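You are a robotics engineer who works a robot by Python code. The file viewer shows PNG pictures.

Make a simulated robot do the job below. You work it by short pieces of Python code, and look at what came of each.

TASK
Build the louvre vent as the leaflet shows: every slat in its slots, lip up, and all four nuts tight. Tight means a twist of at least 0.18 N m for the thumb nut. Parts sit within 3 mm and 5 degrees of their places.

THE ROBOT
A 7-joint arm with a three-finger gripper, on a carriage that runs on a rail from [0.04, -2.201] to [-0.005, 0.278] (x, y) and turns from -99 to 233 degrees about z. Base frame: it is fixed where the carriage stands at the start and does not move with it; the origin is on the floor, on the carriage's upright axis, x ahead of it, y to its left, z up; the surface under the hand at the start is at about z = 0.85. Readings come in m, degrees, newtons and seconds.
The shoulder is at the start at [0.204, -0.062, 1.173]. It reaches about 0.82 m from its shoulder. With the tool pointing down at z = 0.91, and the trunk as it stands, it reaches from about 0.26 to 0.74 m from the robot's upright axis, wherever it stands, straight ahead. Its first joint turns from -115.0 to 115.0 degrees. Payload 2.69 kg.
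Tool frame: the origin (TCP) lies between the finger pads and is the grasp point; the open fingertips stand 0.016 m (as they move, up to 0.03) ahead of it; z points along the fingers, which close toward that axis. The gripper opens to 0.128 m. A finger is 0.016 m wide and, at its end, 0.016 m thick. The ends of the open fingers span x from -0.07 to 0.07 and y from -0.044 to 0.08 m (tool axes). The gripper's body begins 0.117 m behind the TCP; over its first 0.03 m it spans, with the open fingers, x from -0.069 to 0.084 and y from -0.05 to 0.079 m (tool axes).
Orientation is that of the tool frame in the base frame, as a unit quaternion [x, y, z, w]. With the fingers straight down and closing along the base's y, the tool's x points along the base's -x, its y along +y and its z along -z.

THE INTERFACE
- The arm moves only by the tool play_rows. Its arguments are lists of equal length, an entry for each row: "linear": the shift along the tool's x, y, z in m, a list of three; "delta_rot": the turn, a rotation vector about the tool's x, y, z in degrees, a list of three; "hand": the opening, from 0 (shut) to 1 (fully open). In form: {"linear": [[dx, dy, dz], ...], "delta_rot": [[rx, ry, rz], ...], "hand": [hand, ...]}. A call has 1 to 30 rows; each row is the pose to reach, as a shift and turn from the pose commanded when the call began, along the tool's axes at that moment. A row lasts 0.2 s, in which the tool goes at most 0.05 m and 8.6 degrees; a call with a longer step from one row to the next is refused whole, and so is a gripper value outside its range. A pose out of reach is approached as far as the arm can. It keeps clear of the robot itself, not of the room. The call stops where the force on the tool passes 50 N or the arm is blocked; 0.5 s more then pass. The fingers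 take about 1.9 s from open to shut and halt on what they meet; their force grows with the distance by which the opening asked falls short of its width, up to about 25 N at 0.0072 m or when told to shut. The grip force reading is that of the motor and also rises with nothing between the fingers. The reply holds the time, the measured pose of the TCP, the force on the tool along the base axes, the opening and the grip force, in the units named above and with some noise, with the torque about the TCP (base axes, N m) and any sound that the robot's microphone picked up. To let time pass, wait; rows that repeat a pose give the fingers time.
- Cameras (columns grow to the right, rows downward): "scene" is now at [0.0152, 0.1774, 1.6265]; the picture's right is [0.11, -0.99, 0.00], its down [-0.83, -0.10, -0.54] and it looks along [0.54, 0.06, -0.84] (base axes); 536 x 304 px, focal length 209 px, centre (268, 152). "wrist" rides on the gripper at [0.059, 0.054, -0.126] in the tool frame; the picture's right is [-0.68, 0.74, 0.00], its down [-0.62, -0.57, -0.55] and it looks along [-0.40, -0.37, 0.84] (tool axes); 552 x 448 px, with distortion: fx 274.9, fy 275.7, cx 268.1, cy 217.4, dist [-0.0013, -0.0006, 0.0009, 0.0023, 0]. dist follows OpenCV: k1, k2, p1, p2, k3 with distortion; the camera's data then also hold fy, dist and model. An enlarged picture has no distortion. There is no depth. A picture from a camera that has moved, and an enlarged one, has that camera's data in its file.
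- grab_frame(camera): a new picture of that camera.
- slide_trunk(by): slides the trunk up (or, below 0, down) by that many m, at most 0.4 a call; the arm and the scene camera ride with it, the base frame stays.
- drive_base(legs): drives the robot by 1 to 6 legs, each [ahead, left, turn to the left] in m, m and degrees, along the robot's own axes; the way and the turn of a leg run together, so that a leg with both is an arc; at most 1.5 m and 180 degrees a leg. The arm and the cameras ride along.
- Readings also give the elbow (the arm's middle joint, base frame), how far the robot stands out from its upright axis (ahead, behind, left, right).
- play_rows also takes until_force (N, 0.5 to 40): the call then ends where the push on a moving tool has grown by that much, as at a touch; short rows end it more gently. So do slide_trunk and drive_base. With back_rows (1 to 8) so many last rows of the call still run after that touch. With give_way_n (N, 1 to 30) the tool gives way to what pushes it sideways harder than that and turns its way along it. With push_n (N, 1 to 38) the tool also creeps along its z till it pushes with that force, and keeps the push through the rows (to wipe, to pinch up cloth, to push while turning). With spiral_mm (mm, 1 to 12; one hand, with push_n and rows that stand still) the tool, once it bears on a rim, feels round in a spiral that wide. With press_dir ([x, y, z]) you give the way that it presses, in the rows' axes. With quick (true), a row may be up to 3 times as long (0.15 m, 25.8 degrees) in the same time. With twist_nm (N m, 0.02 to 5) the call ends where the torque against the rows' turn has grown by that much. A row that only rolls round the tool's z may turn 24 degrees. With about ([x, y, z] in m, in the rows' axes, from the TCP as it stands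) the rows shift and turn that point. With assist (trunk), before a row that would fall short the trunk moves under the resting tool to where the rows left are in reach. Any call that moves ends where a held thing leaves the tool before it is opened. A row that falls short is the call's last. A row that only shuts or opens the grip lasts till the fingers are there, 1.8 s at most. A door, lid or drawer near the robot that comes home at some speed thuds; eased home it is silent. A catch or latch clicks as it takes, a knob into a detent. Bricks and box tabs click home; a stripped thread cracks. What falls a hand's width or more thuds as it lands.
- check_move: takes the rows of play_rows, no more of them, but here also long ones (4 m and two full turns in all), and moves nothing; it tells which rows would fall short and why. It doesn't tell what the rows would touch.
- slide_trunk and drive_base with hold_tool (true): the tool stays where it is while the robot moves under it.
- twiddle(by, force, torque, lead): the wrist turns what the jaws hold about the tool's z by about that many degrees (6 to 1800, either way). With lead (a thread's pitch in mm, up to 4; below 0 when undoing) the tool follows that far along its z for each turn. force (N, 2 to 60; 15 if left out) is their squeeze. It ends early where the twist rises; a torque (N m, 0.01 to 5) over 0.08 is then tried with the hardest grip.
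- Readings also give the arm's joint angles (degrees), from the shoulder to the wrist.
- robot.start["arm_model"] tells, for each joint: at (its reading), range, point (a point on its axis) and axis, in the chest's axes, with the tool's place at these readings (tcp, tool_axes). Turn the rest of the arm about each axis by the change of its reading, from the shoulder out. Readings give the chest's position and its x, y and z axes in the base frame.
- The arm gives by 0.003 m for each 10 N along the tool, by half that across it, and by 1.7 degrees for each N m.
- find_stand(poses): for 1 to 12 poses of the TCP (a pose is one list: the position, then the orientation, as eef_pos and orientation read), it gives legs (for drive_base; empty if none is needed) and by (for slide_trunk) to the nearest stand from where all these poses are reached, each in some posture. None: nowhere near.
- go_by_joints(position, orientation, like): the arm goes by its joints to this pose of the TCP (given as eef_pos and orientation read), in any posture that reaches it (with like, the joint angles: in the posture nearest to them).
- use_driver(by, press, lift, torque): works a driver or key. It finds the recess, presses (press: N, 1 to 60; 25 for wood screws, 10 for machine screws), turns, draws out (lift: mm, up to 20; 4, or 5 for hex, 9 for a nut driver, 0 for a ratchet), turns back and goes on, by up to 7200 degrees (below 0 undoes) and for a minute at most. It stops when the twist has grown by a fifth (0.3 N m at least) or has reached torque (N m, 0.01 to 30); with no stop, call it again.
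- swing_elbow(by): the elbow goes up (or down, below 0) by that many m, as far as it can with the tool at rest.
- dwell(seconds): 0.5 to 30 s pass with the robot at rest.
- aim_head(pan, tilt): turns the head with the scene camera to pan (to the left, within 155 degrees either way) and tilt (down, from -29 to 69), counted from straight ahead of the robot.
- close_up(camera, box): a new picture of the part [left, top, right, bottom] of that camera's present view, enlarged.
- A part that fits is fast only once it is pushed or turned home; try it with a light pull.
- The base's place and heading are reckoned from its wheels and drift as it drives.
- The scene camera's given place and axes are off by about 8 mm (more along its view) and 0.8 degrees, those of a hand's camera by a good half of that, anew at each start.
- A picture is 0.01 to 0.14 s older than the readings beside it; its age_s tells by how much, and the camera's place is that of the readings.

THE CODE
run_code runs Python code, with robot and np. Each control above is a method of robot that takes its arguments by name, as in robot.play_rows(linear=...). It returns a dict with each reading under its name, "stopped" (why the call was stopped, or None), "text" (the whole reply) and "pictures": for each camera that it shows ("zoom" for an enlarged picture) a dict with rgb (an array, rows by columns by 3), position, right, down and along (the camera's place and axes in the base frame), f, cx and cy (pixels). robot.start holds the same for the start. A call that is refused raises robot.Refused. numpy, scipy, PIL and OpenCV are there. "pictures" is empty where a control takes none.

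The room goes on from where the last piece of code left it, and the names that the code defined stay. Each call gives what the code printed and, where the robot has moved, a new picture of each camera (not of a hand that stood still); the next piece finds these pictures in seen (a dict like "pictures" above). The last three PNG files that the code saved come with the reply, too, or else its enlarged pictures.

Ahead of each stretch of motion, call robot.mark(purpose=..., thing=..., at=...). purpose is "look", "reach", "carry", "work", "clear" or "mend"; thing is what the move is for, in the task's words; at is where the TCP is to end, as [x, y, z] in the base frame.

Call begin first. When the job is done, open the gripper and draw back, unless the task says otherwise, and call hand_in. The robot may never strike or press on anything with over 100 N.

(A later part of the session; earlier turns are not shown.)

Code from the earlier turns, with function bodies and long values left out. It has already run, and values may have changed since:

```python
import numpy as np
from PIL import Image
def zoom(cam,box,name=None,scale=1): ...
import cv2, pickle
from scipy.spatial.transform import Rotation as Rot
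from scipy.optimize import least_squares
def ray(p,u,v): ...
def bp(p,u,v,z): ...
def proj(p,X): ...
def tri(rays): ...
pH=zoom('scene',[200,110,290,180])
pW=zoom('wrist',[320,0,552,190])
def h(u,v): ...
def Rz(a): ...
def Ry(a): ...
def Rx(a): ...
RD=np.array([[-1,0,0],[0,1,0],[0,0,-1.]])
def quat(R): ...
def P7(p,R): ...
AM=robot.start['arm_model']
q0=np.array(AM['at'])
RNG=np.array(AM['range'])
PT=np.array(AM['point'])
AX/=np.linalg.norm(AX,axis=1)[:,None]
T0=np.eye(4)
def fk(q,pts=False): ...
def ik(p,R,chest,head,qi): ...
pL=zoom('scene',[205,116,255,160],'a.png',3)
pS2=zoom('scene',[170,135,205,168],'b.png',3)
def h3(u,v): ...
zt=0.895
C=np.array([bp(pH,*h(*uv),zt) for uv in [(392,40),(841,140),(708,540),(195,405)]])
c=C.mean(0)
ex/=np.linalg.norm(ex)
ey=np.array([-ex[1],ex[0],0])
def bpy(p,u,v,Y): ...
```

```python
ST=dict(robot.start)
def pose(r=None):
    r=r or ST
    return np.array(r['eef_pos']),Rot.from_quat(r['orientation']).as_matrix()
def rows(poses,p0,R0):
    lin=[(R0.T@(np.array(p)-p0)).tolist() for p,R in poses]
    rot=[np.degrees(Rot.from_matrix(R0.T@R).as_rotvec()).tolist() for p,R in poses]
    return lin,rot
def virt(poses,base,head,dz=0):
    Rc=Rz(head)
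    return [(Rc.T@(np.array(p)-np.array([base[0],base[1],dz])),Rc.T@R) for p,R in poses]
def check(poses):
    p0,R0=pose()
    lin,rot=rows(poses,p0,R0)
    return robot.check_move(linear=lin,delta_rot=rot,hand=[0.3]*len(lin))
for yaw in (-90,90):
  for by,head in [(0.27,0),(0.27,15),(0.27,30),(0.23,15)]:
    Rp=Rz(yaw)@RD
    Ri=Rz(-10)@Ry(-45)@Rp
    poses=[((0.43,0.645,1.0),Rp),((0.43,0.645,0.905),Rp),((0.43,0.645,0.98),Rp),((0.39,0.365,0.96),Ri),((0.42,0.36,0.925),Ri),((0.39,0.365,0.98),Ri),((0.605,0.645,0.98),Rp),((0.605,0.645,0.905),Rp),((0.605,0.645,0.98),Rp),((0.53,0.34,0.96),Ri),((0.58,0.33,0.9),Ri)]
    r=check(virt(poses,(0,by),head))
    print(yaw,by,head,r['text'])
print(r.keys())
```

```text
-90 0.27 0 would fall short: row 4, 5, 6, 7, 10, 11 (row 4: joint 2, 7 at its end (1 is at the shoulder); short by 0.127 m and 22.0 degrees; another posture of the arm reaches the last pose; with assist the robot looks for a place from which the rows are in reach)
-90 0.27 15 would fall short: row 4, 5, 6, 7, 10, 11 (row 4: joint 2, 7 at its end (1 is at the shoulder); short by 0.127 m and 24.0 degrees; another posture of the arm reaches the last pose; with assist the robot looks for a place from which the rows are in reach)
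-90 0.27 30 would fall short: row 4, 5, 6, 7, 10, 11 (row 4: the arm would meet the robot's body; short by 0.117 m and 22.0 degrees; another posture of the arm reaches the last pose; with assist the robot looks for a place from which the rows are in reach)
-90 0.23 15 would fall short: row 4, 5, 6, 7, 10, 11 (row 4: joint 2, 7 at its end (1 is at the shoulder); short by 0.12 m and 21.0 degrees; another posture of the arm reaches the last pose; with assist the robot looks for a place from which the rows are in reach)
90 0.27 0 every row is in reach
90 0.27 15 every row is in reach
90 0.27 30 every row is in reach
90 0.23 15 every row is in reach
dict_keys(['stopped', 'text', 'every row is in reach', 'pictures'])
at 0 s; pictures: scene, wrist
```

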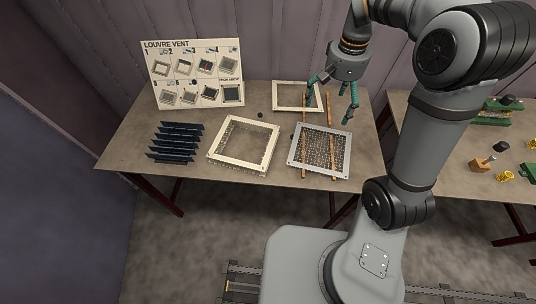

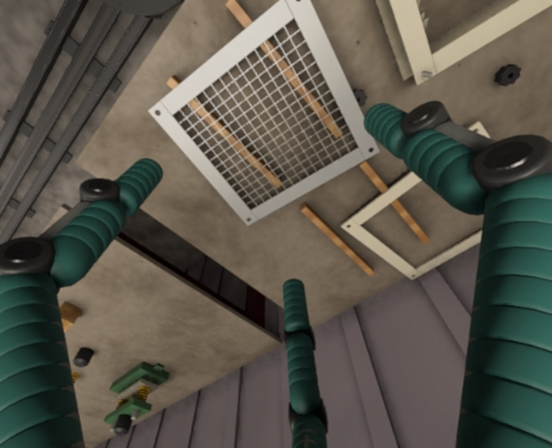

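```python
Rp=Rz(90)@RD
Ri=Rz(-10)@Ry(-45)@Rp
Ri2=Rz(-10)@Ry(-52)@Rp
for by,head in [(0.27,0),(0.26,15),(0.24,15),(0.22,15),(0.24,25)]:
    poses=[((0.41,0.63,1.03),Rp),((0.41,0.63,0.93),Rp),((0.41,0.63,1.0),Rp),((0.35,0.36,1.0),Ri2),((0.36,0.365,0.95),Ri2),((0.42,0.36,0.905),Ri),((0.37,0.365,0.98),Ri),((0.62,0.66,0.99),Rp),((0.62,0.66,0.90),Rp),((0.62,0.66,0.98),Rp),((0.53,0.34,0.96),Ri),((0.58,0.33,0.9),Ri)]
    r=check(virt(poses,(0,by),head))
    print(by,head,r['text'])
```

```text
0.27 0 would fall short: row 4, 5, 6, 8, 10 (row 4: joint 2, 4 at its end (1 is at the shoulder); short by 0.006 m and 1.0 degrees; another posture of the arm reaches the last pose; with assist the robot looks for a place from which the rows are in reach)
0.26 15 would fall short: row 4, 5, 8, 10 (row 4: joint 2, 4 at its end (1 is at the shoulder); short by 0.01 m and 2.0 degrees; another posture of the arm reaches the last pose; with assist the robot looks for a place from which the rows are in reach)
0.24 15 would fall short: row 5, 8, 9, 10 (row 5: the arm would meet the robot's body; short by 0.012 m and 0.0 degrees; another posture of the arm reaches the last pose; with assist the robot looks for a place from which the rows are in reach)
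0.22 15 would fall short: row 5, 8, 9, 10 (row 5: the arm would meet the robot's body; short by 0.008 m and 0.0 degrees; another posture of the arm reaches the last pose; with assist the robot looks for a place from which the rows are in reach)
0.24 25 would fall short: row 8, 9, 10 (row 8: the arm is stretched; short by 0.009 m and 1.0 degrees; another posture of the arm reaches the last pose; with assist the robot looks for a place from which the rows are in reach)
at 0 s; pictures: scene, wrist
```

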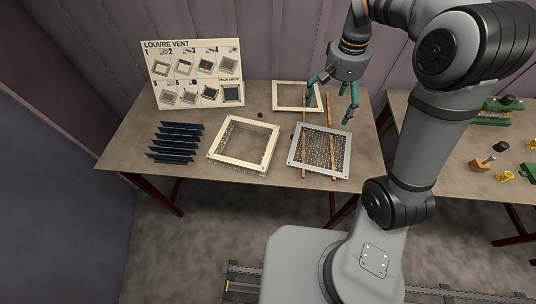

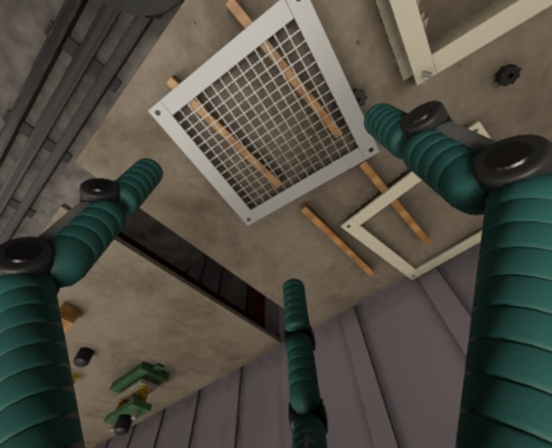

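```python
for by,head,dz in [(0.26,25,0),(0.26,35,0),(0.26,45,0),(0.26,25,0.05),(0.26,35,0.05),(0.26,25,-0.05),(0.26,35,-0.05)]:
    poses=[((0.41,0.63,1.03),Rp),((0.41,0.63,0.93),Rp),((0.41,0.63,1.0),Rp),((0.35,0.36,1.0),Ri2),((0.36,0.365,0.95),Ri2),((0.42,0.36,0.905),Ri),((0.37,0.365,0.98),Ri),((0.62,0.66,0.99),Rp),((0.62,0.66,0.90),Rp),((0.62,0.66,0.98),Rp),((0.53,0.34,0.96),Ri),((0.58,0.33,0.9),Ri)]
    r=check(virt(poses,(0,by),head,dz))
    print(by,head,dz,r['text'][:150])
```

```text
0.26 25 0 would fall short: row 4, 5 (row 4: joint 2, 4 at its end (1 is at the shoulder); short by 0.016 m and 3.0 degrees; another posture of the arm reaches 
0.26 35 0 would fall short: row 4, 5 (row 4: joint 2, 4 at its end (1 is at the shoulder); short by 0.021 m and 4.0 degrees; another posture of the arm reaches 
0.26 45 0 would fall short: row 4, 5, 11, 12 (row 4: joint 2, 4 at its end (1 is at the shoulder); short by 0.023 m and 4.0 degrees; another posture of the arm 
0.26 25 0.05 would fall short: row 4, 5, 6 (row 4: joint 2, 4 at its end (1 is at the shoulder); short by 0.011 m and 2.0 degrees; another posture of the arm reach
0.26 35 0.05 would fall short: row 4, 5 (row 4: joint 2, 4 at its end (1 is at the shoulder); short by 0.017 m and 3.0 degrees; another posture of the arm reaches 
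0.26 25 -0.05 would fall short: row 4, 5, 8, 10 (row 4: joint 2, 4 at its end (1 is at the shoulder); short by 0.014 m and 3.0 degrees; another posture of the arm r
0.26 35 -0.05 would fall short: row 4, 5, 8, 10 (row 4: joint 2, 4 at its end (1 is at the shoulder); short by 0.019 m and 3.0 degrees; another posture of the arm r
at 0 s; pictures: scene, wrist
```

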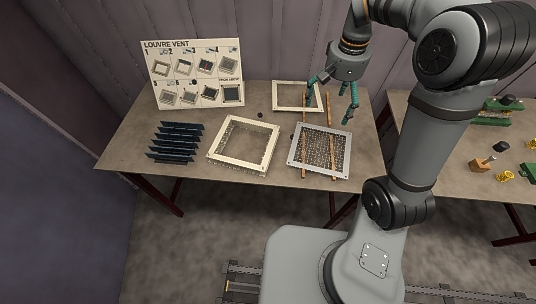

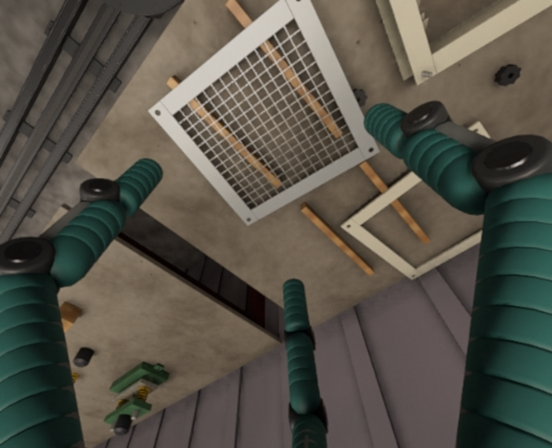

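```python
LOG=[]
def upd(r,show=True):
    global ST
    ST=dict(r);LOG.append({k:v for k,v in r.items() if k!='pictures'})
    if show: print(r['text'])
    return r
robot.mark(purpose='reach',thing='first slat',at=[0.43,0.645,0.905])
r=upd(robot.drive_base(legs=[[-0.0044,0.245,0],[0,0,22]]))
```

```text
time_s: 3.0
eef_pos: [0.4603, 0.4751, 1.1473]
orientation: [-0.189, 0.982, 0.0, 0.0]
ft_force: [0.4, 0.8, -0.1]
wrist_torque: [0.05, -0.02, 0.01]
grip_width: 0.1282
grasp_force: 0.0
joint angles: [23.4, -41.7, 12.8, 94.8, -25.0, 85.9, -6.6]
elbow: [0.2813, 0.3239, 1.4656]
trunk travel left (down, up): [-0.81, 0.18]
robot x, y, heading: [-0.0062, 0.251, 21.7]
stands out: [0.598, 1.059, 0.272, 2.525]
chest position: [-0.0051, 0.2436, 1.1924]
chest axes: [[0.928, 0.3727, -0.0001], [-0.3727, 0.928, 0.0003], [0.0002, -0.0003, 1.0]]
head pan, tilt: [6.5, 57.0]
at 3 s; pictures: scene, wrist
```

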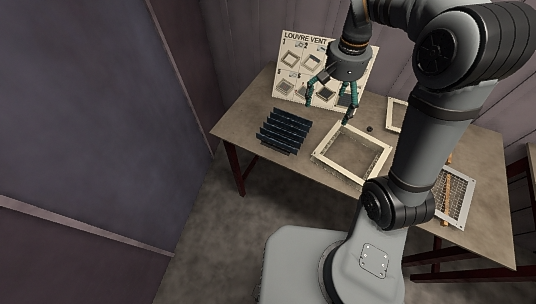

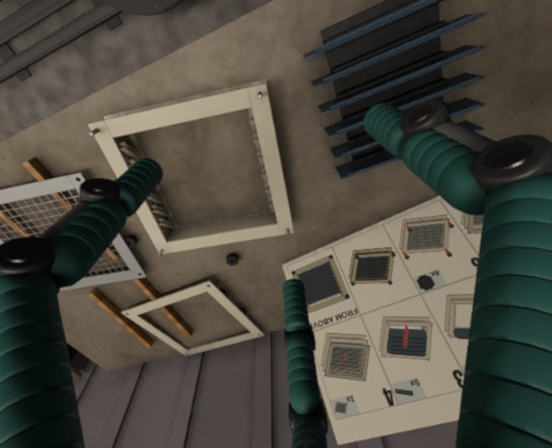

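```python
import time
SZ={'wrist':(552,448),'scene':(536,304)}
BASEI={'wrist':(274.9,275.7,268.1,217.4),'scene':(209.,209.,268.,152.)}
def mosaic(cam,s=3,box=None):
    W,H=SZ[cam];box=box or (0,0,W,H)
    f0,fy0,cx0,cy0=BASEI[cam]
    tw,th=W/s,H/s
    bw,bh=box[2]-box[0],box[3]-box[1]
    nx=max(1,int(np.ceil((bw-3)/(tw-3)-1e-6)));ny=max(1,int(np.ceil((bh-3)/(th-3)-1e-6)))
    xs=np.linspace(box[0],box[2]-tw,nx) if nx>1 else [(box[0]+box[2]-tw)/2]
    ys=np.linspace(box[1],box[3]-th,ny) if ny>1 else [(box[1]+box[3]-th)/2]
    F=f0*s;CX=(cx0-box[0])*s;CY=(cy0-box[1])*s
    OW,OH=int(bw*s),int(bh*s)
    acc=np.zeros((OH,OW,3),np.float32);wt=np.zeros((OH,OW),np.float32);ps=[]
    for y in ys:
        for x in xs:
            x=float(np.clip(x,0,W-tw));yy=float(np.clip(y,0,H-th))
            p=zoom(cam,[x,yy,x+tw,yy+th]);ps.append(p)
            k=F/p['f'];ky=F/p.get('fy',p['f'])
            M=np.array([[k,0,CX-k*p['cx']],[0,ky,CY-ky*p['cy']]])
            im=cv2.warpAffine(p['rgb'].astype(np.float32),M,(OW,OH),flags=cv2.INTER_CUBIC,borderMode=cv2.BORDER_REPLICATE)
            w0=np.zeros((H,W),np.float32);w0[1:-1,1:-1]=1;w0=cv2.distanceTransform(w0.astype(np.uint8),cv2.DIST_L1,3)
            w=cv2.warpAffine(np.minimum(w0,30),M,(OW,OH))
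            acc+=im*w[...,None];wt+=w
    out=dict(rgb=np.clip(acc/np.maximum(wt,1e-6)[...,None],0,255).astype(np.uint8),f=F,cx=CX,cy=CY,cam=cam)
    for k in ('position','right','down','along'): out[k]=np.mean([p[k] for p in ps],0)
    out['spread']=np.ptp([p['position'] for p in ps],axis=0)
    out['tcp']=pose()
    return out
def show(p,name,crop=None,scale=1,gain=1):
    a=p['rgb'] if isinstance(p,dict) else p
    if crop: a=a[crop[1]:crop[3],crop[0]:crop[2]]
    if gain!=1: a=np.clip(255*(a/255.)**(1/gain),0,255).astype(np.uint8)
    im=Image.fromarray(a)
    if scale!=1: im=im.resize((int(im.width*scale),int(im.height*scale)),Image.BICUBIC)
    im.save(name)
t=time.time()
V={}
V['w1']=mosaic('wrist',4,(0,0,552,380))
V['s1']=mosaic('scene',5,(245,90,480,235))
print(time.time()-t,V['w1']['spread'])
z=zoom('wrist',[100,100,238,212]);print({k:v for k,v in z.items() if k!='rgb'})
pLf=zoom('wrist',[300,230,480,440],'c.png',2)
show(V['w1'],'a.png',(300,250,1300,1100),1.3,1.3)
show(V['w1'],'b.png',(1150,0,2000,780),1.4,1.6)
```

```text
55.73059439659119 [0. 0. 0.]
{'position': array([0.3862, 0.5057, 1.2739]), 'right': array([ 0.3542,  0.9352, -0.0001]), 'down': array([ 0.7818, -0.296 ,  0.5487]), 'along': array([ 0.5131, -0.1943, -0.8361]), 'f': 1090.9, 'cx': 671.5, 'cy': 468.9, 'age_s': 0.024}
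at 3 s; pictures: c.png, a.png, b.png
```

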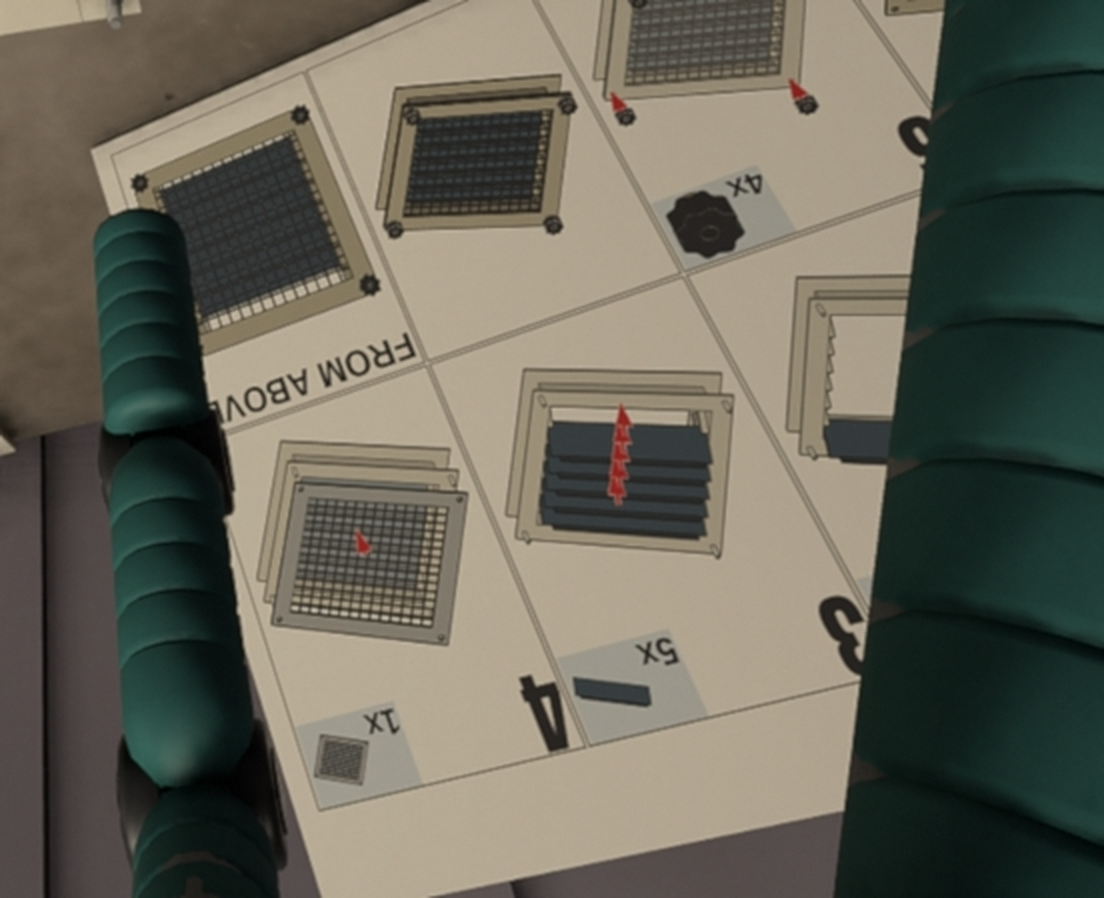

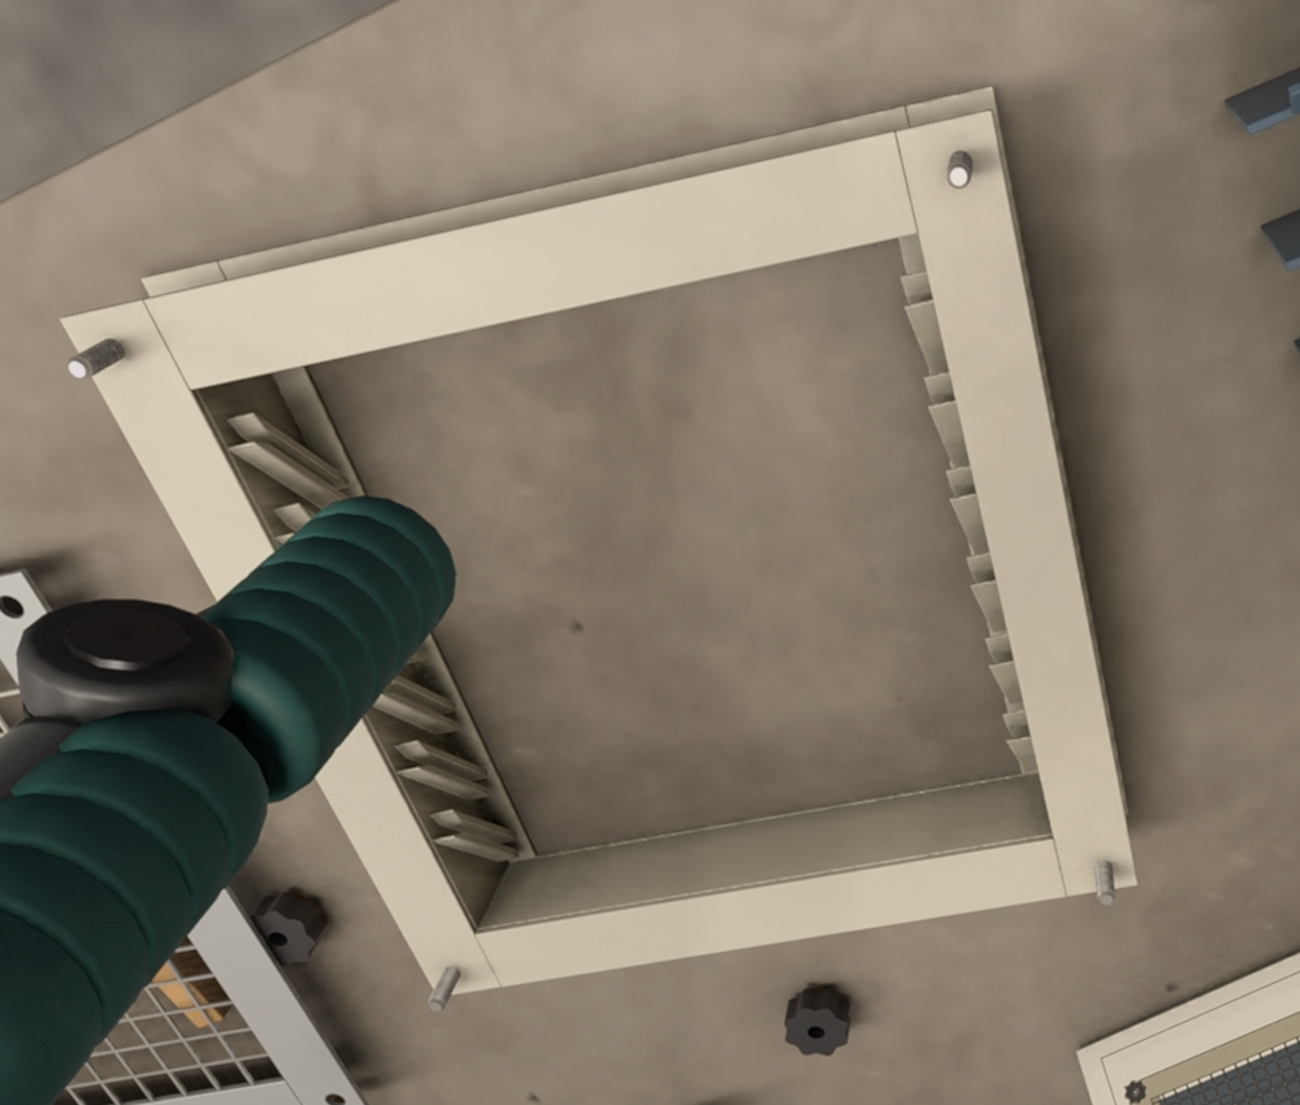

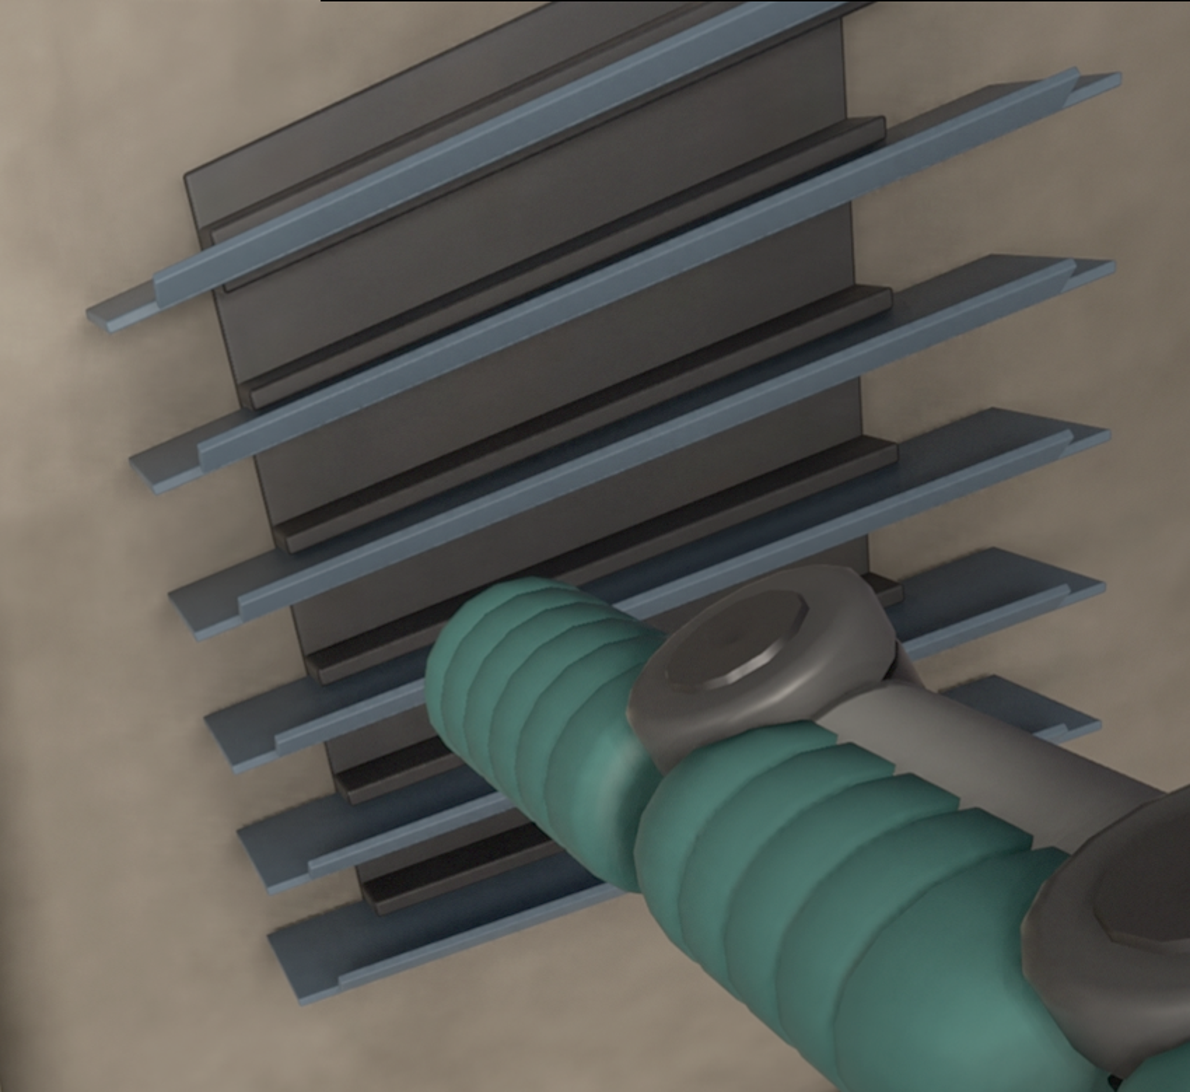

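```python
p=zoom('wrist',[372,300,464,375]);show(dict(rgb=p['rgb'][::-1,::-1].copy()),'a.png',None,2.5,1.8)
p=zoom('wrist',[375,345,467,420]);show(dict(rgb=p['rgb'][::-1,::-1].copy()),'b.png',None,2.5,1.8)
show(V['w1'],'c.png',(0,600,1150,1500),1.2,1.3)
```

```text
at 3 s; pictures: a.png, b.png, c.png
```

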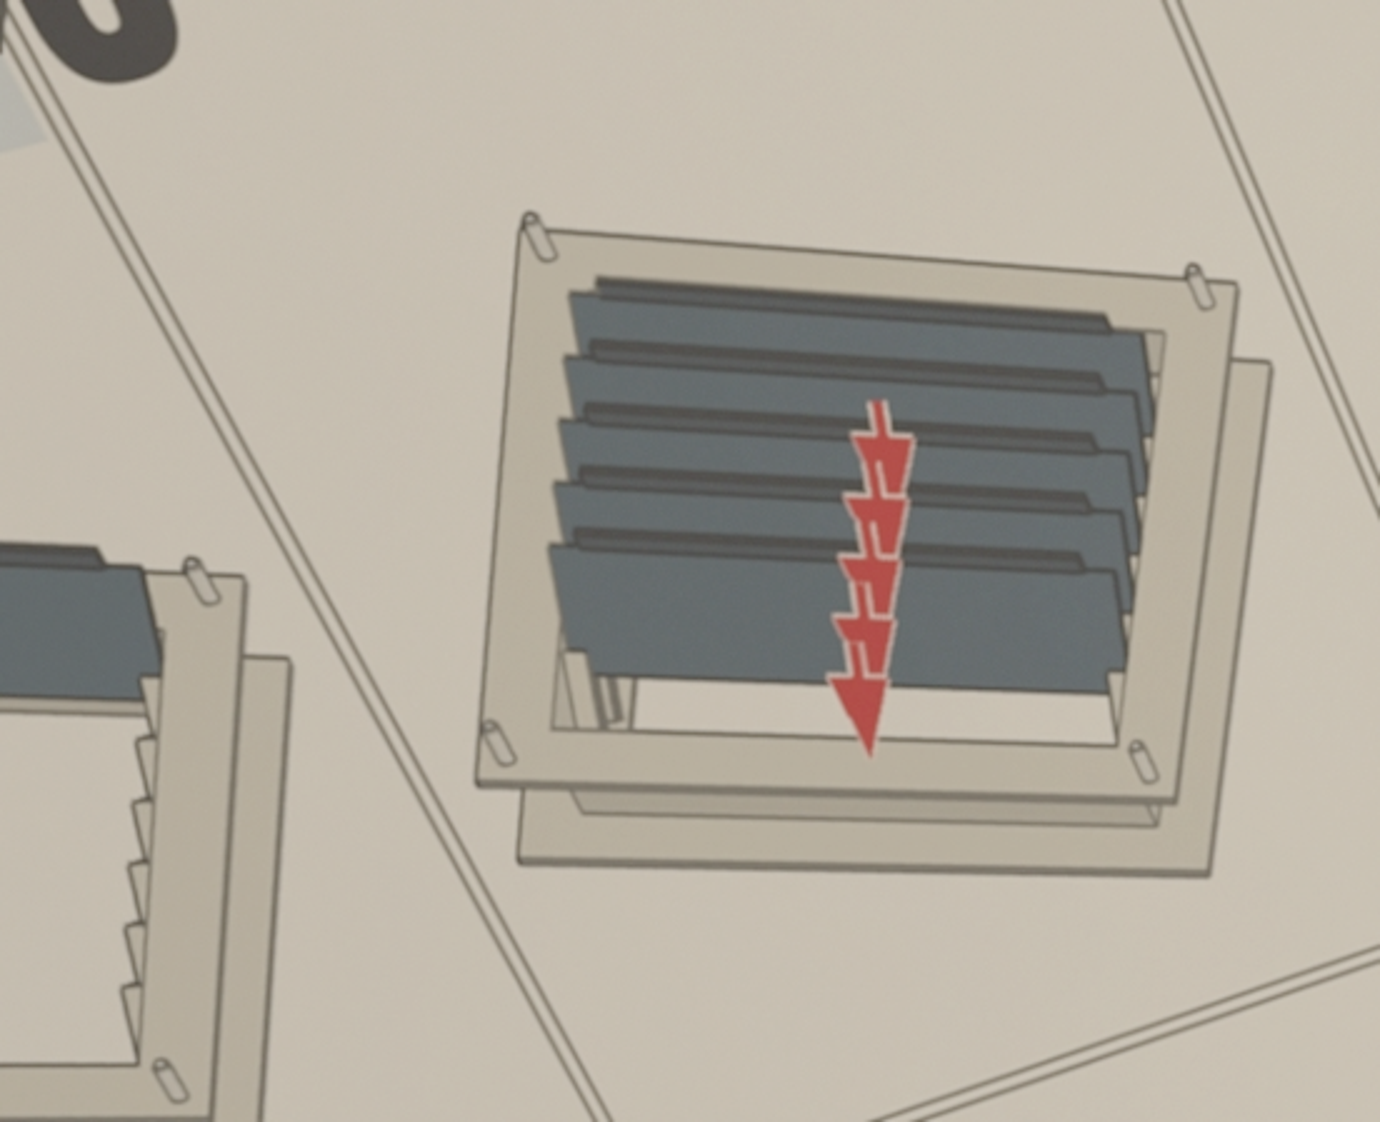

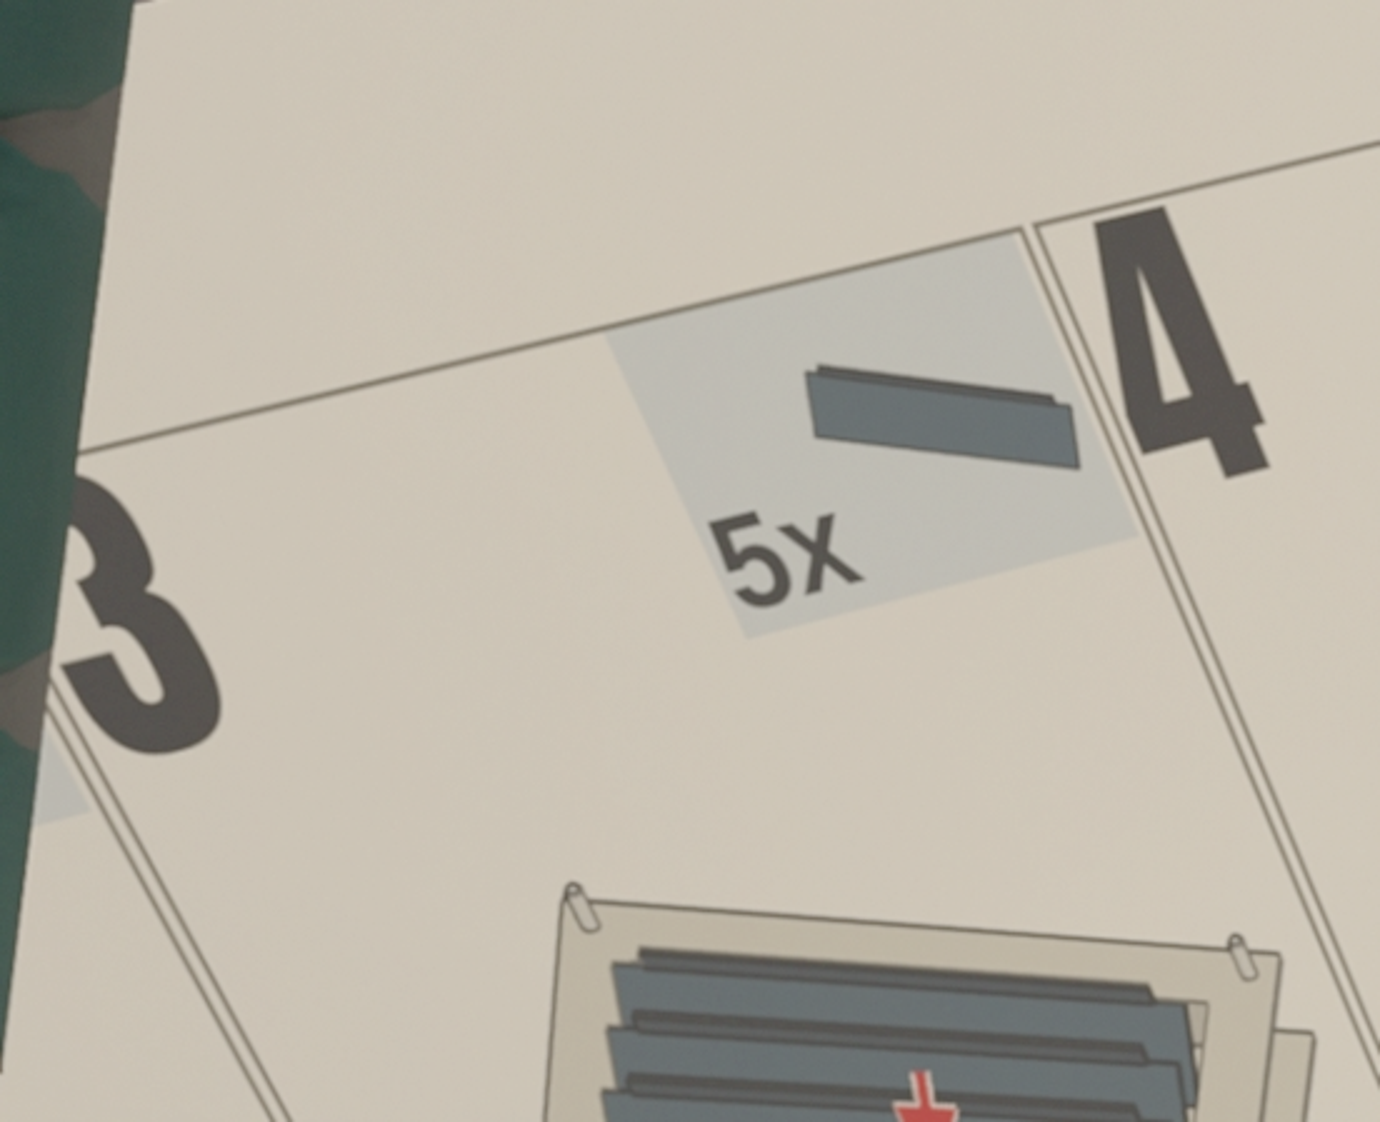

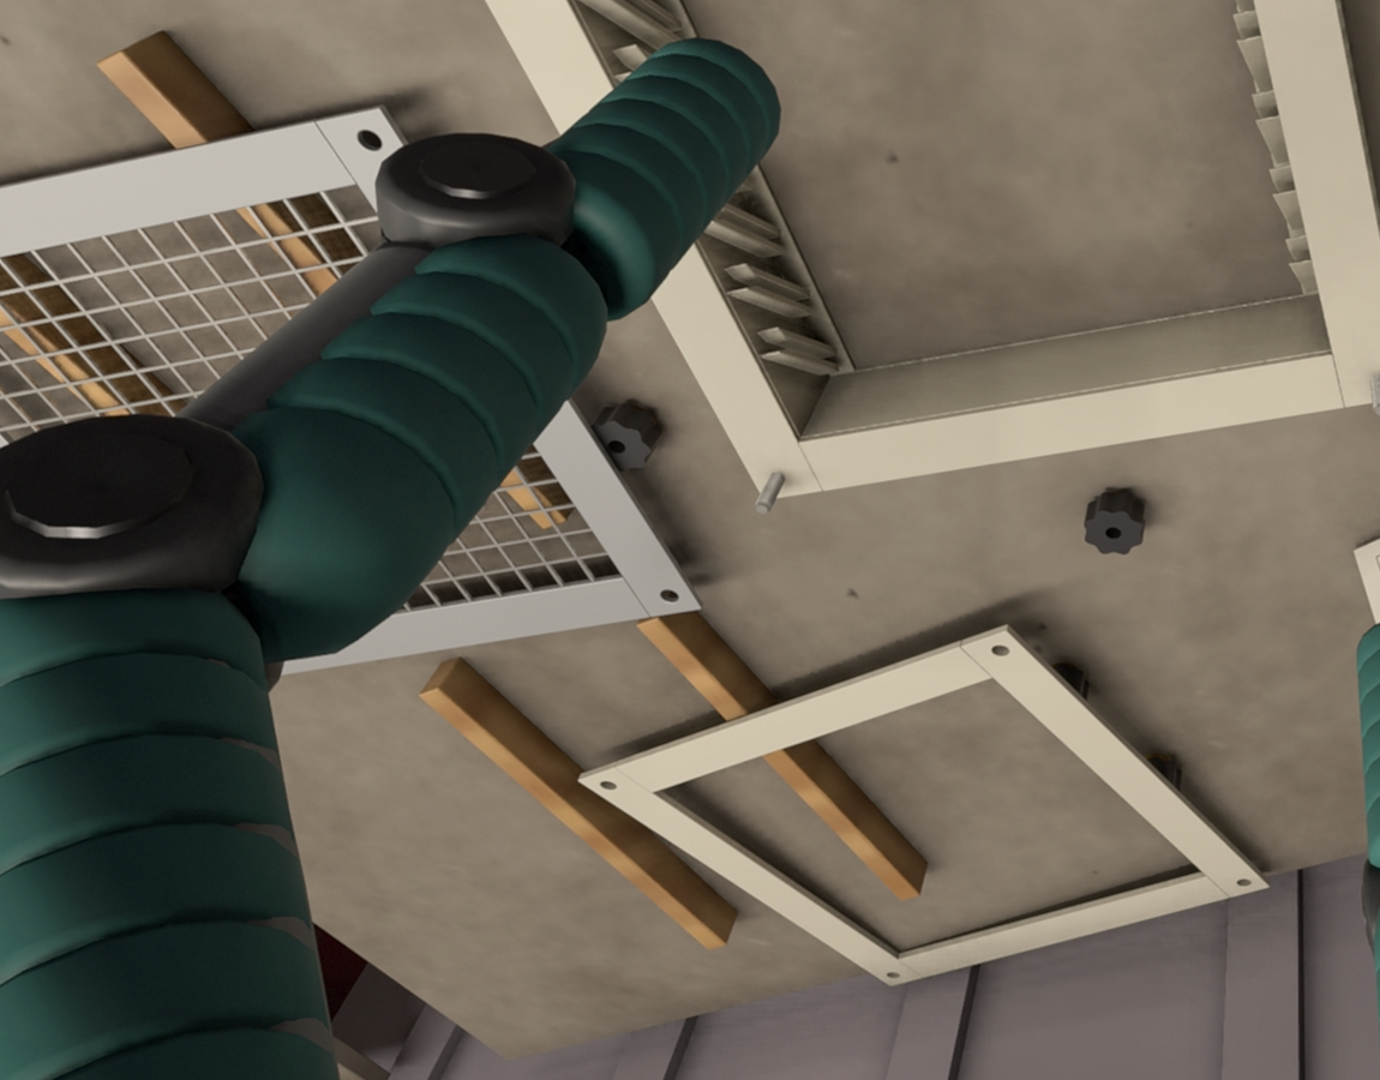

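```python
p=zoom('wrist',[430,0,522,75]);show(p,'a.png',(60,30,400,400),3.5,1.8)
p=zoom('wrist',[290,35,382,110]);show(p,'b.png',(50,40,390,410),3.5,1.8)
acc=np.mean([zoom('wrist',[372,300,464,375])['rgb'].astype(float) for i in range(3)],0).astype(np.uint8)
show(acc[::-1,::-1].copy(),'c.png',(200,90,490,250),5,2.0)
```

```text
at 3 s; pictures: a.png, b.png, c.png
```

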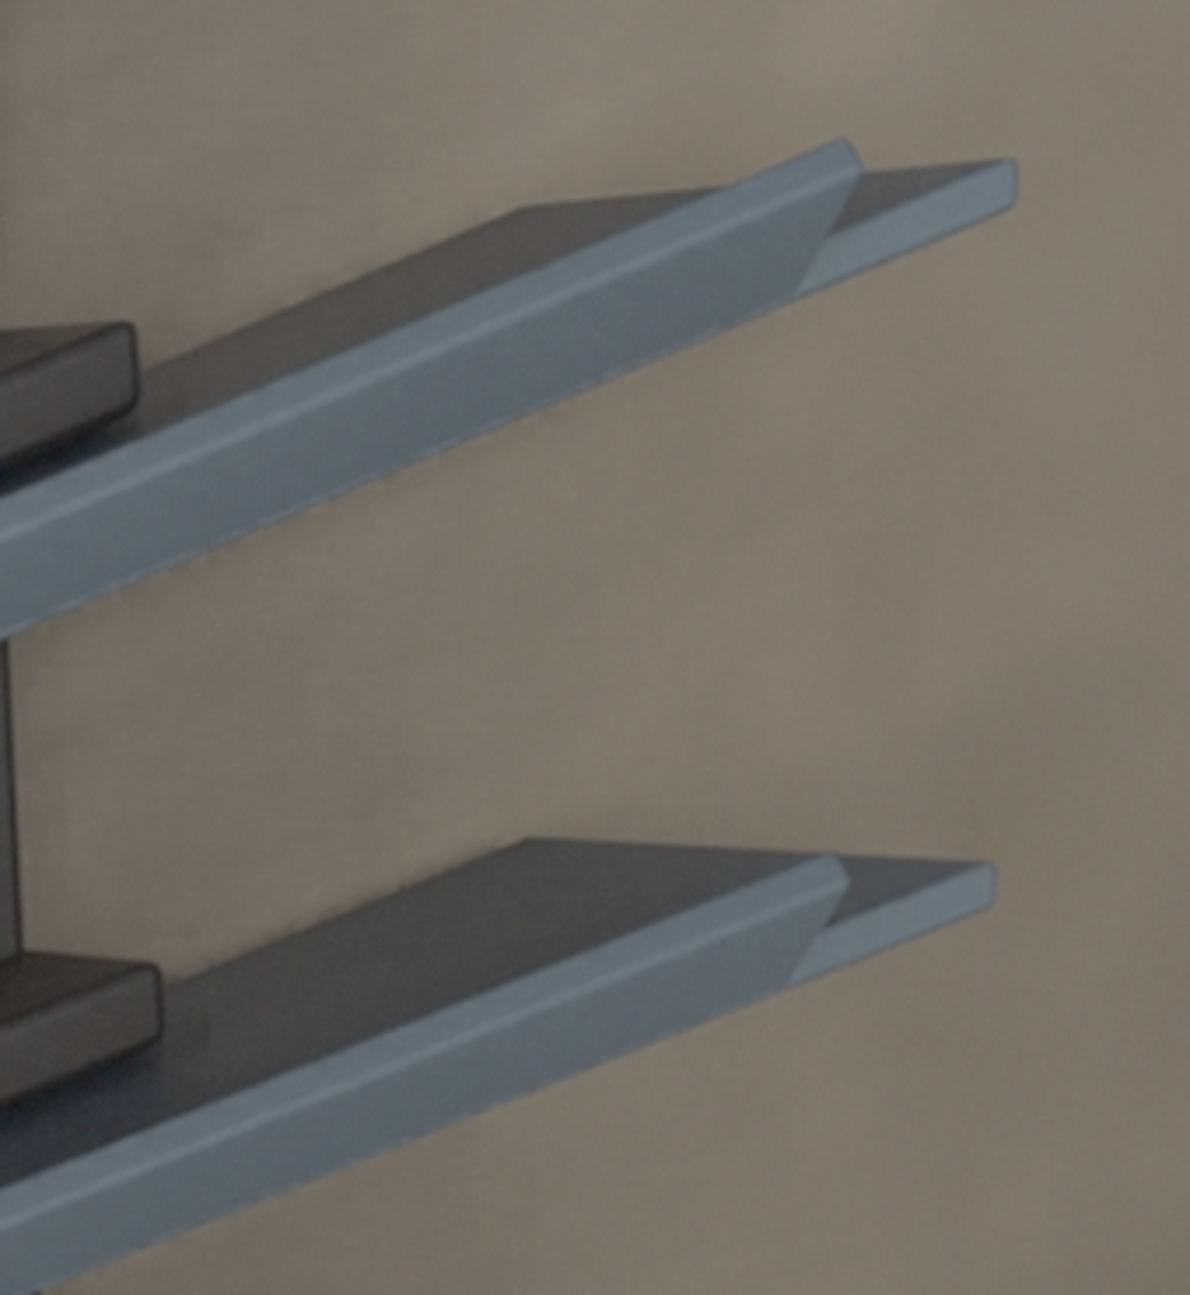

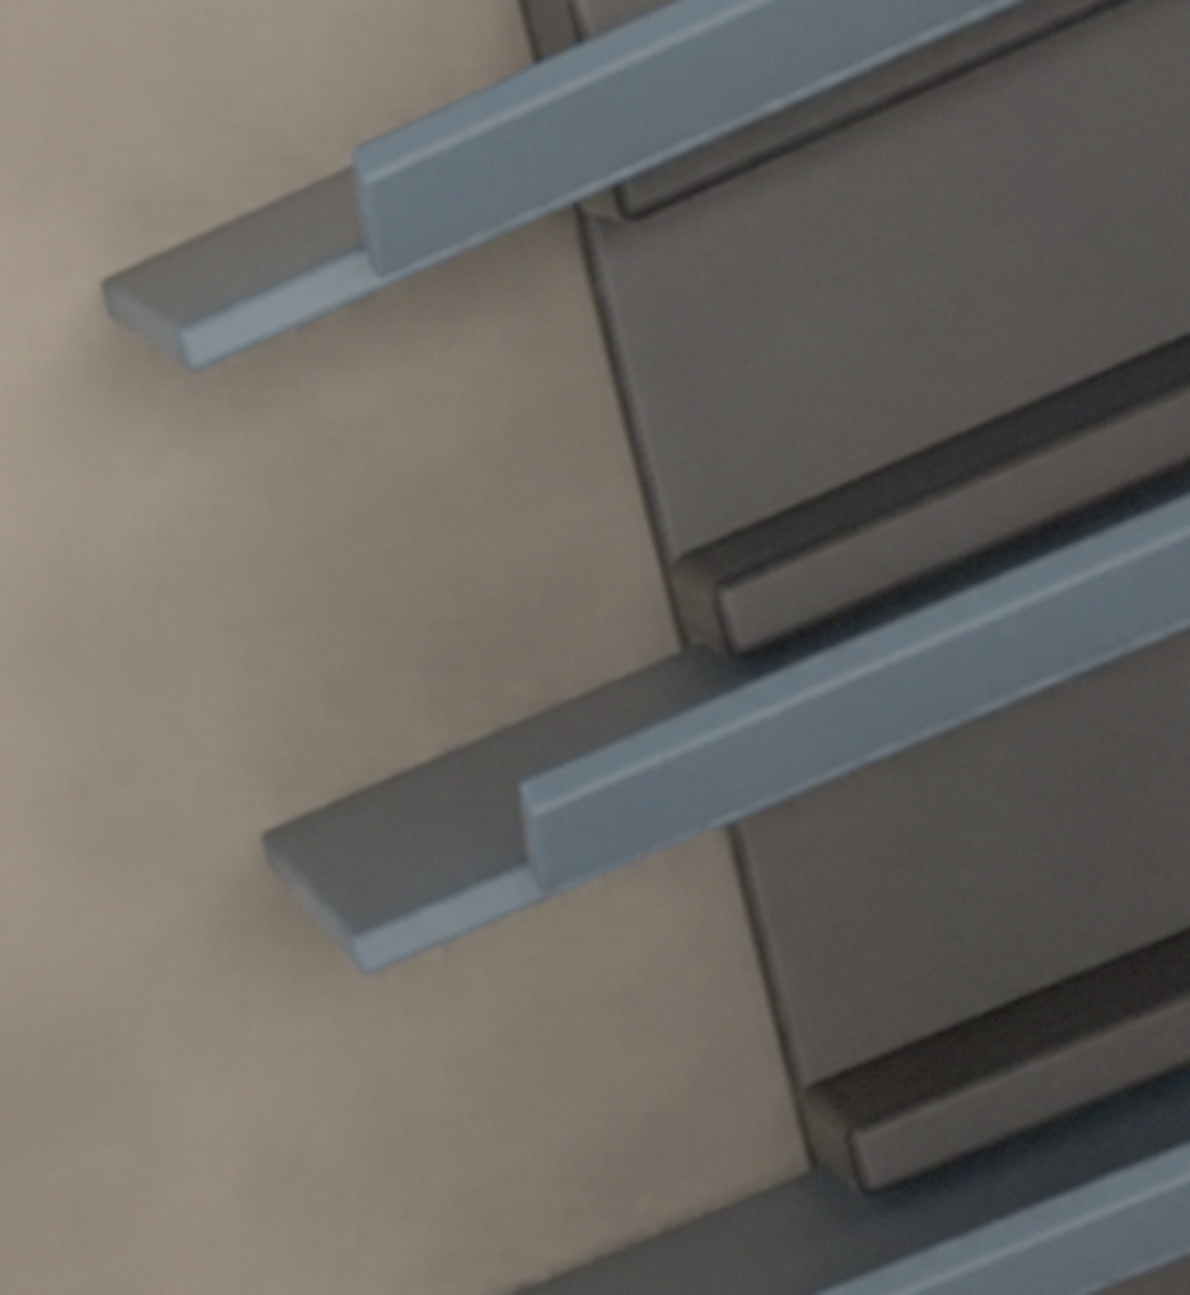

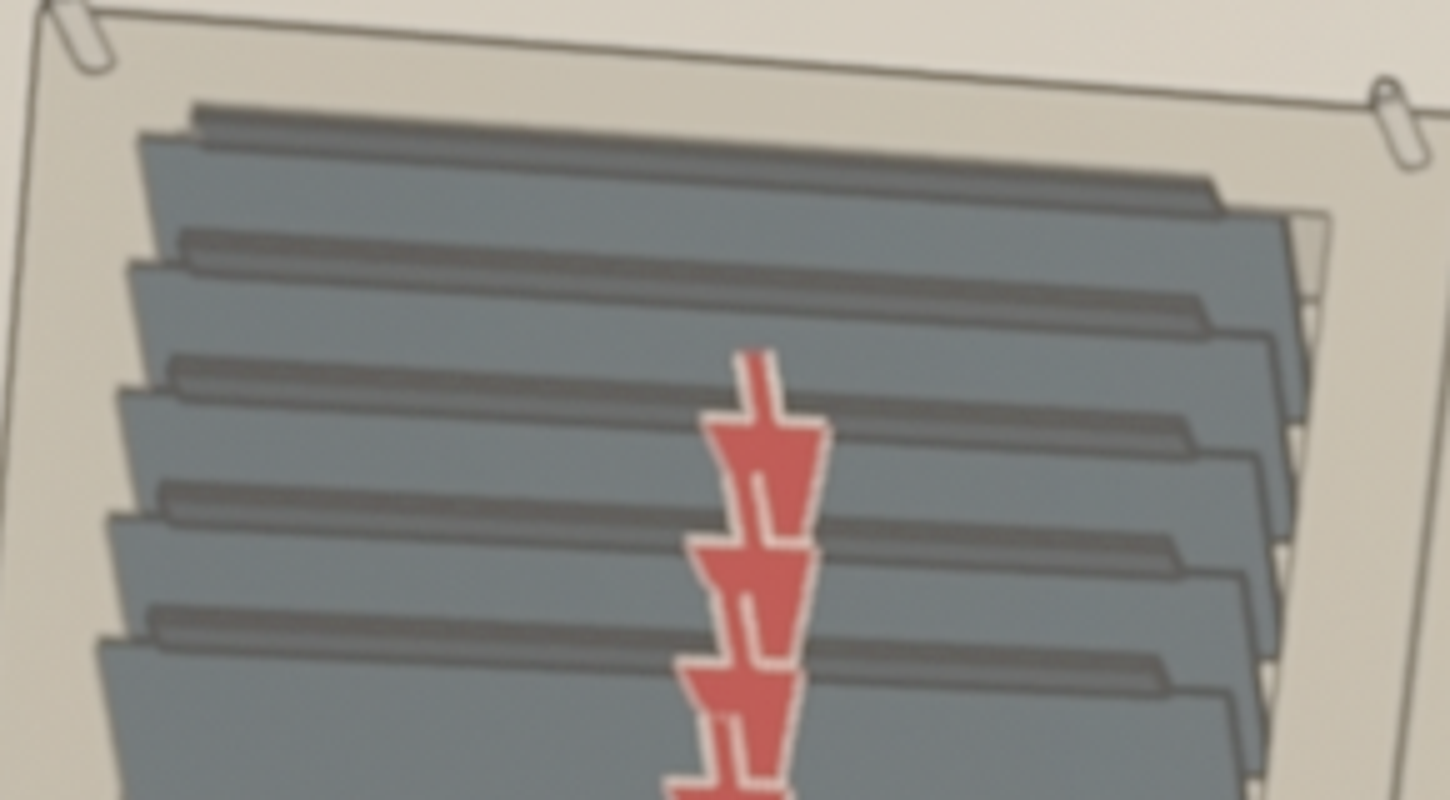

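```python
def dp(u,v,off,sc): return (off[0]+(u+.5)/sc-.5,off[1]+(v+.5)/sc-.5)
w1=V['w1']
A=lambda u,v: dp(u,v,(300,250),1.3)
print(tri([ray(w1,*A(436,1003)),ray(pW,*h(526,354))]))
print('nut',tri([ray(w1,*A(816,1031)),ray(pW,*h(903,357))]))
print('meshhole',tri([ray(w1,*A(335,1099)),ray(pW,*h(246,709))]))
for z in (0.885,0.895,0.905,0.915):
    a=[bp(w1,*A(*uv),z) for uv in [(61,319),(991,111),(1137,884)]]
    b=[bp(pH,*h(*uv),z) for uv in [(708,540),(195,405),(392,40)]]
    print(z,np.linalg.norm(a[0]-a[1]),np.linalg.norm(a[2]-a[1]),np.linalg.norm(b[0]-b[1]),np.linalg.norm(b[2]-b[1]),a)
B=lambda u,v: dp(u,v,(1150,0),1.4)
for uv in [(110,330),(158,492),(198,639),(236,772),(271,893),(302,1005),(1120,85),(1113,271),(1109,439),(1104,589),(1100,725)]: print(bp(w1,*B(*uv),0.897))
```

```text
(array([0.6171, 0.213 , 0.9071]), [np.float64(0.000661818356801948), np.float64(0.0006618183568019418)])
nut (array([0.7096, 0.3055, 0.8616]), [np.float64(0.0007754475088895314), np.float64(0.0007754475088893289)])
meshhole (array([0.6717, 0.1148, 0.8655]), [np.float64(0.0009158671341550798), np.float64(0.0009158671341548665)])
0.885 0.2526568164925994 0.24144003238445158 0.25780559716189017 0.2471377329944501 [array([0.3912, 0.2355, 0.885 ]), array([0.432 , 0.4848, 0.885 ]), array([0.6703, 0.446 , 0.885 ])]
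0.895 0.24616011254575956 0.23523175178829694 0.25432878533232994 0.24380478986573195 [array([0.3911, 0.2424, 0.895 ]), array([0.4308, 0.4854, 0.895 ]), array([0.663 , 0.4476, 0.895 ])]
0.905 0.23966340859891982 0.22902347119214242 0.25085197350276967 0.24047184673701386 [array([0.391 , 0.2494, 0.905 ]), array([0.4297, 0.4859, 0.905 ]), array([0.6557, 0.4491, 0.905 ])]
0.915 0.23316670465208003 0.22281519059598776 0.24737516167320947 0.23713890360829565 [array([0.3908, 0.2563, 0.915 ]), array([0.4285, 0.4865, 0.915 ]), array([0.6484, 0.4506, 0.915 ])]
[0.423  0.5414 0.897 ]
[0.4571 0.5426 0.897 ]
[0.491 0.543 0.897]
[0.5249 0.5438 0.897 ]
[0.5587 0.5448 0.897 ]
[0.5927 0.5453 0.897 ]
[0.4532 0.7397 0.897 ]
[0.4868 0.7401 0.897 ]
[0.5208 0.7409 0.897 ]
[0.5543 0.7414 0.897 ]
[0.5877 0.7421 0.897 ]
at 3 s; pictures: none, as the robot has not moved
```

```python
from scipy.spatial.transform import Slerp
from scipy.interpolate import PchipInterpolator
CMD=pose();HAND=1.0
def rotang(Ra,Rb): return np.degrees(Rot.from_matrix(Ra.T@Rb).magnitude())
def path(wps,vmax=0.04,wmax=7.5,nmin=2,start=None):
    """smooth path through waypoints [(p,R)] from the commanded pose"""
    P=[start or CMD]+[(np.array(p,float),R) for p,R in wps]
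    L=[max(np.linalg.norm(b[0]-a[0])/vmax,rotang(a[1],b[1])/wmax,1e-4) for a,b in zip(P,P[1:])]
    s=np.r_[0,np.cumsum(L)]
    fp=PchipInterpolator(s,np.array([p for p,R in P])) if len(P)>2 else (lambda t: P[0][0]+(P[1][0]-P[0][0])*t/s[-1])
    fr=Slerp(s,Rot.from_matrix([R for p,R in P]))
    n=max(nmin,int(np.ceil(s[-1]))+(2 if s[-1]>2 else 1))
    while True:
        v=np.minimum(np.minimum(np.arange(n)+.6,n-np.arange(n)-.5)/2.2,1);t=np.minimum(np.cumsum(v)/v.sum()*s[-1],s[-1])
        out=[(np.array(fp(x)),fr(x).as_matrix()) for x in t]
        Q=[P[0]]+out
        if all(np.linalg.norm(b[0]-a[0])<min(0.049,vmax*1.25) and rotang(a[1],b[1])<min(8.5,wmax*1.2) for a,b in zip(Q,Q[1:])): return out
        n+=1
def play(poses,hand=None,show=True,**kw):
    global CMD,HAND
    if hand is None: hand=HAND
    hs=[float(hand)]*len(poses) if np.isscalar(hand) else [float(x) for x in hand]
    for i in range(0,len(poses),30):
        ps=poses[i:i+30]
        lin,rot=rows(ps,*CMD)
        r=upd(robot.play_rows(linear=lin,delta_rot=rot,hand=hs[i:i+30],**kw),False)
        HAND=hs[i:i+30][-1]
        m=pose(r)
        err=m[0]-ps[-1][0];ea=np.degrees(Rot.from_matrix(m[1]@ps[-1][1].T).as_rotvec())
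        if r['stopped'] or np.linalg.norm(err)>0.004 or any(k in kw for k in('push_n','give_way_n')): CMD=m
        else: CMD=ps[-1]
        if show: print(brief(r),'err mm',(err*1000).round(1),'deg',ea.round(2))
        if r['stopped']: break
    return r
def brief(r):
    keep=[l for l in r['text'].split('\n') if not l.startswith(('elbow','stands out','chest axes','head pan','robot x','trunk travel','chest position','orientation'))]
    return ' | '.join(keep)
def chk(poses):
    lin,rot=rows(poses,*CMD)
    return robot.check_move(linear=lin,delta_rot=rot,hand=[HAND]*len(lin))['text']
Rpick=Rz(-1.0)@Ry(-20)@Rz(90)@RD
print(Rpick)
tgt=(np.array([0.389,0.641,1.01]),Rpick)
print(chk([tgt,(np.array([0.424,0.643,0.915]),Rpick)]))
robot.mark(purpose='reach',thing='first slat',at=[0.424,0.643,0.915])
r=play(path([tgt]),hand=0.2)
```

```text
[[-0.0175 -0.9395  0.342 ]
 [-0.9998  0.0164 -0.006 ]
 [-0.     -0.342  -0.9397]]
every row is in reach
time_s: 5.9 | eef_pos: [0.3892, 0.6417, 1.0114] | ft_force: [-0.2, 0.3, -1.1] | wrist_torque: [-0.05, 0.02, 0.05] | grip_width: 0.025 | grasp_force: 0.1 | joint angles: [8.2, -61.6, 29.4, 109.3, -43.4, 47.3, -2.6] | joints allow a turn about the tool's z of: [180.0, -170.0] err mm [0.2 0.7 1.4] deg [-0.1  -0.12  0.16]
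at 6 s; pictures: scene, wrist
```

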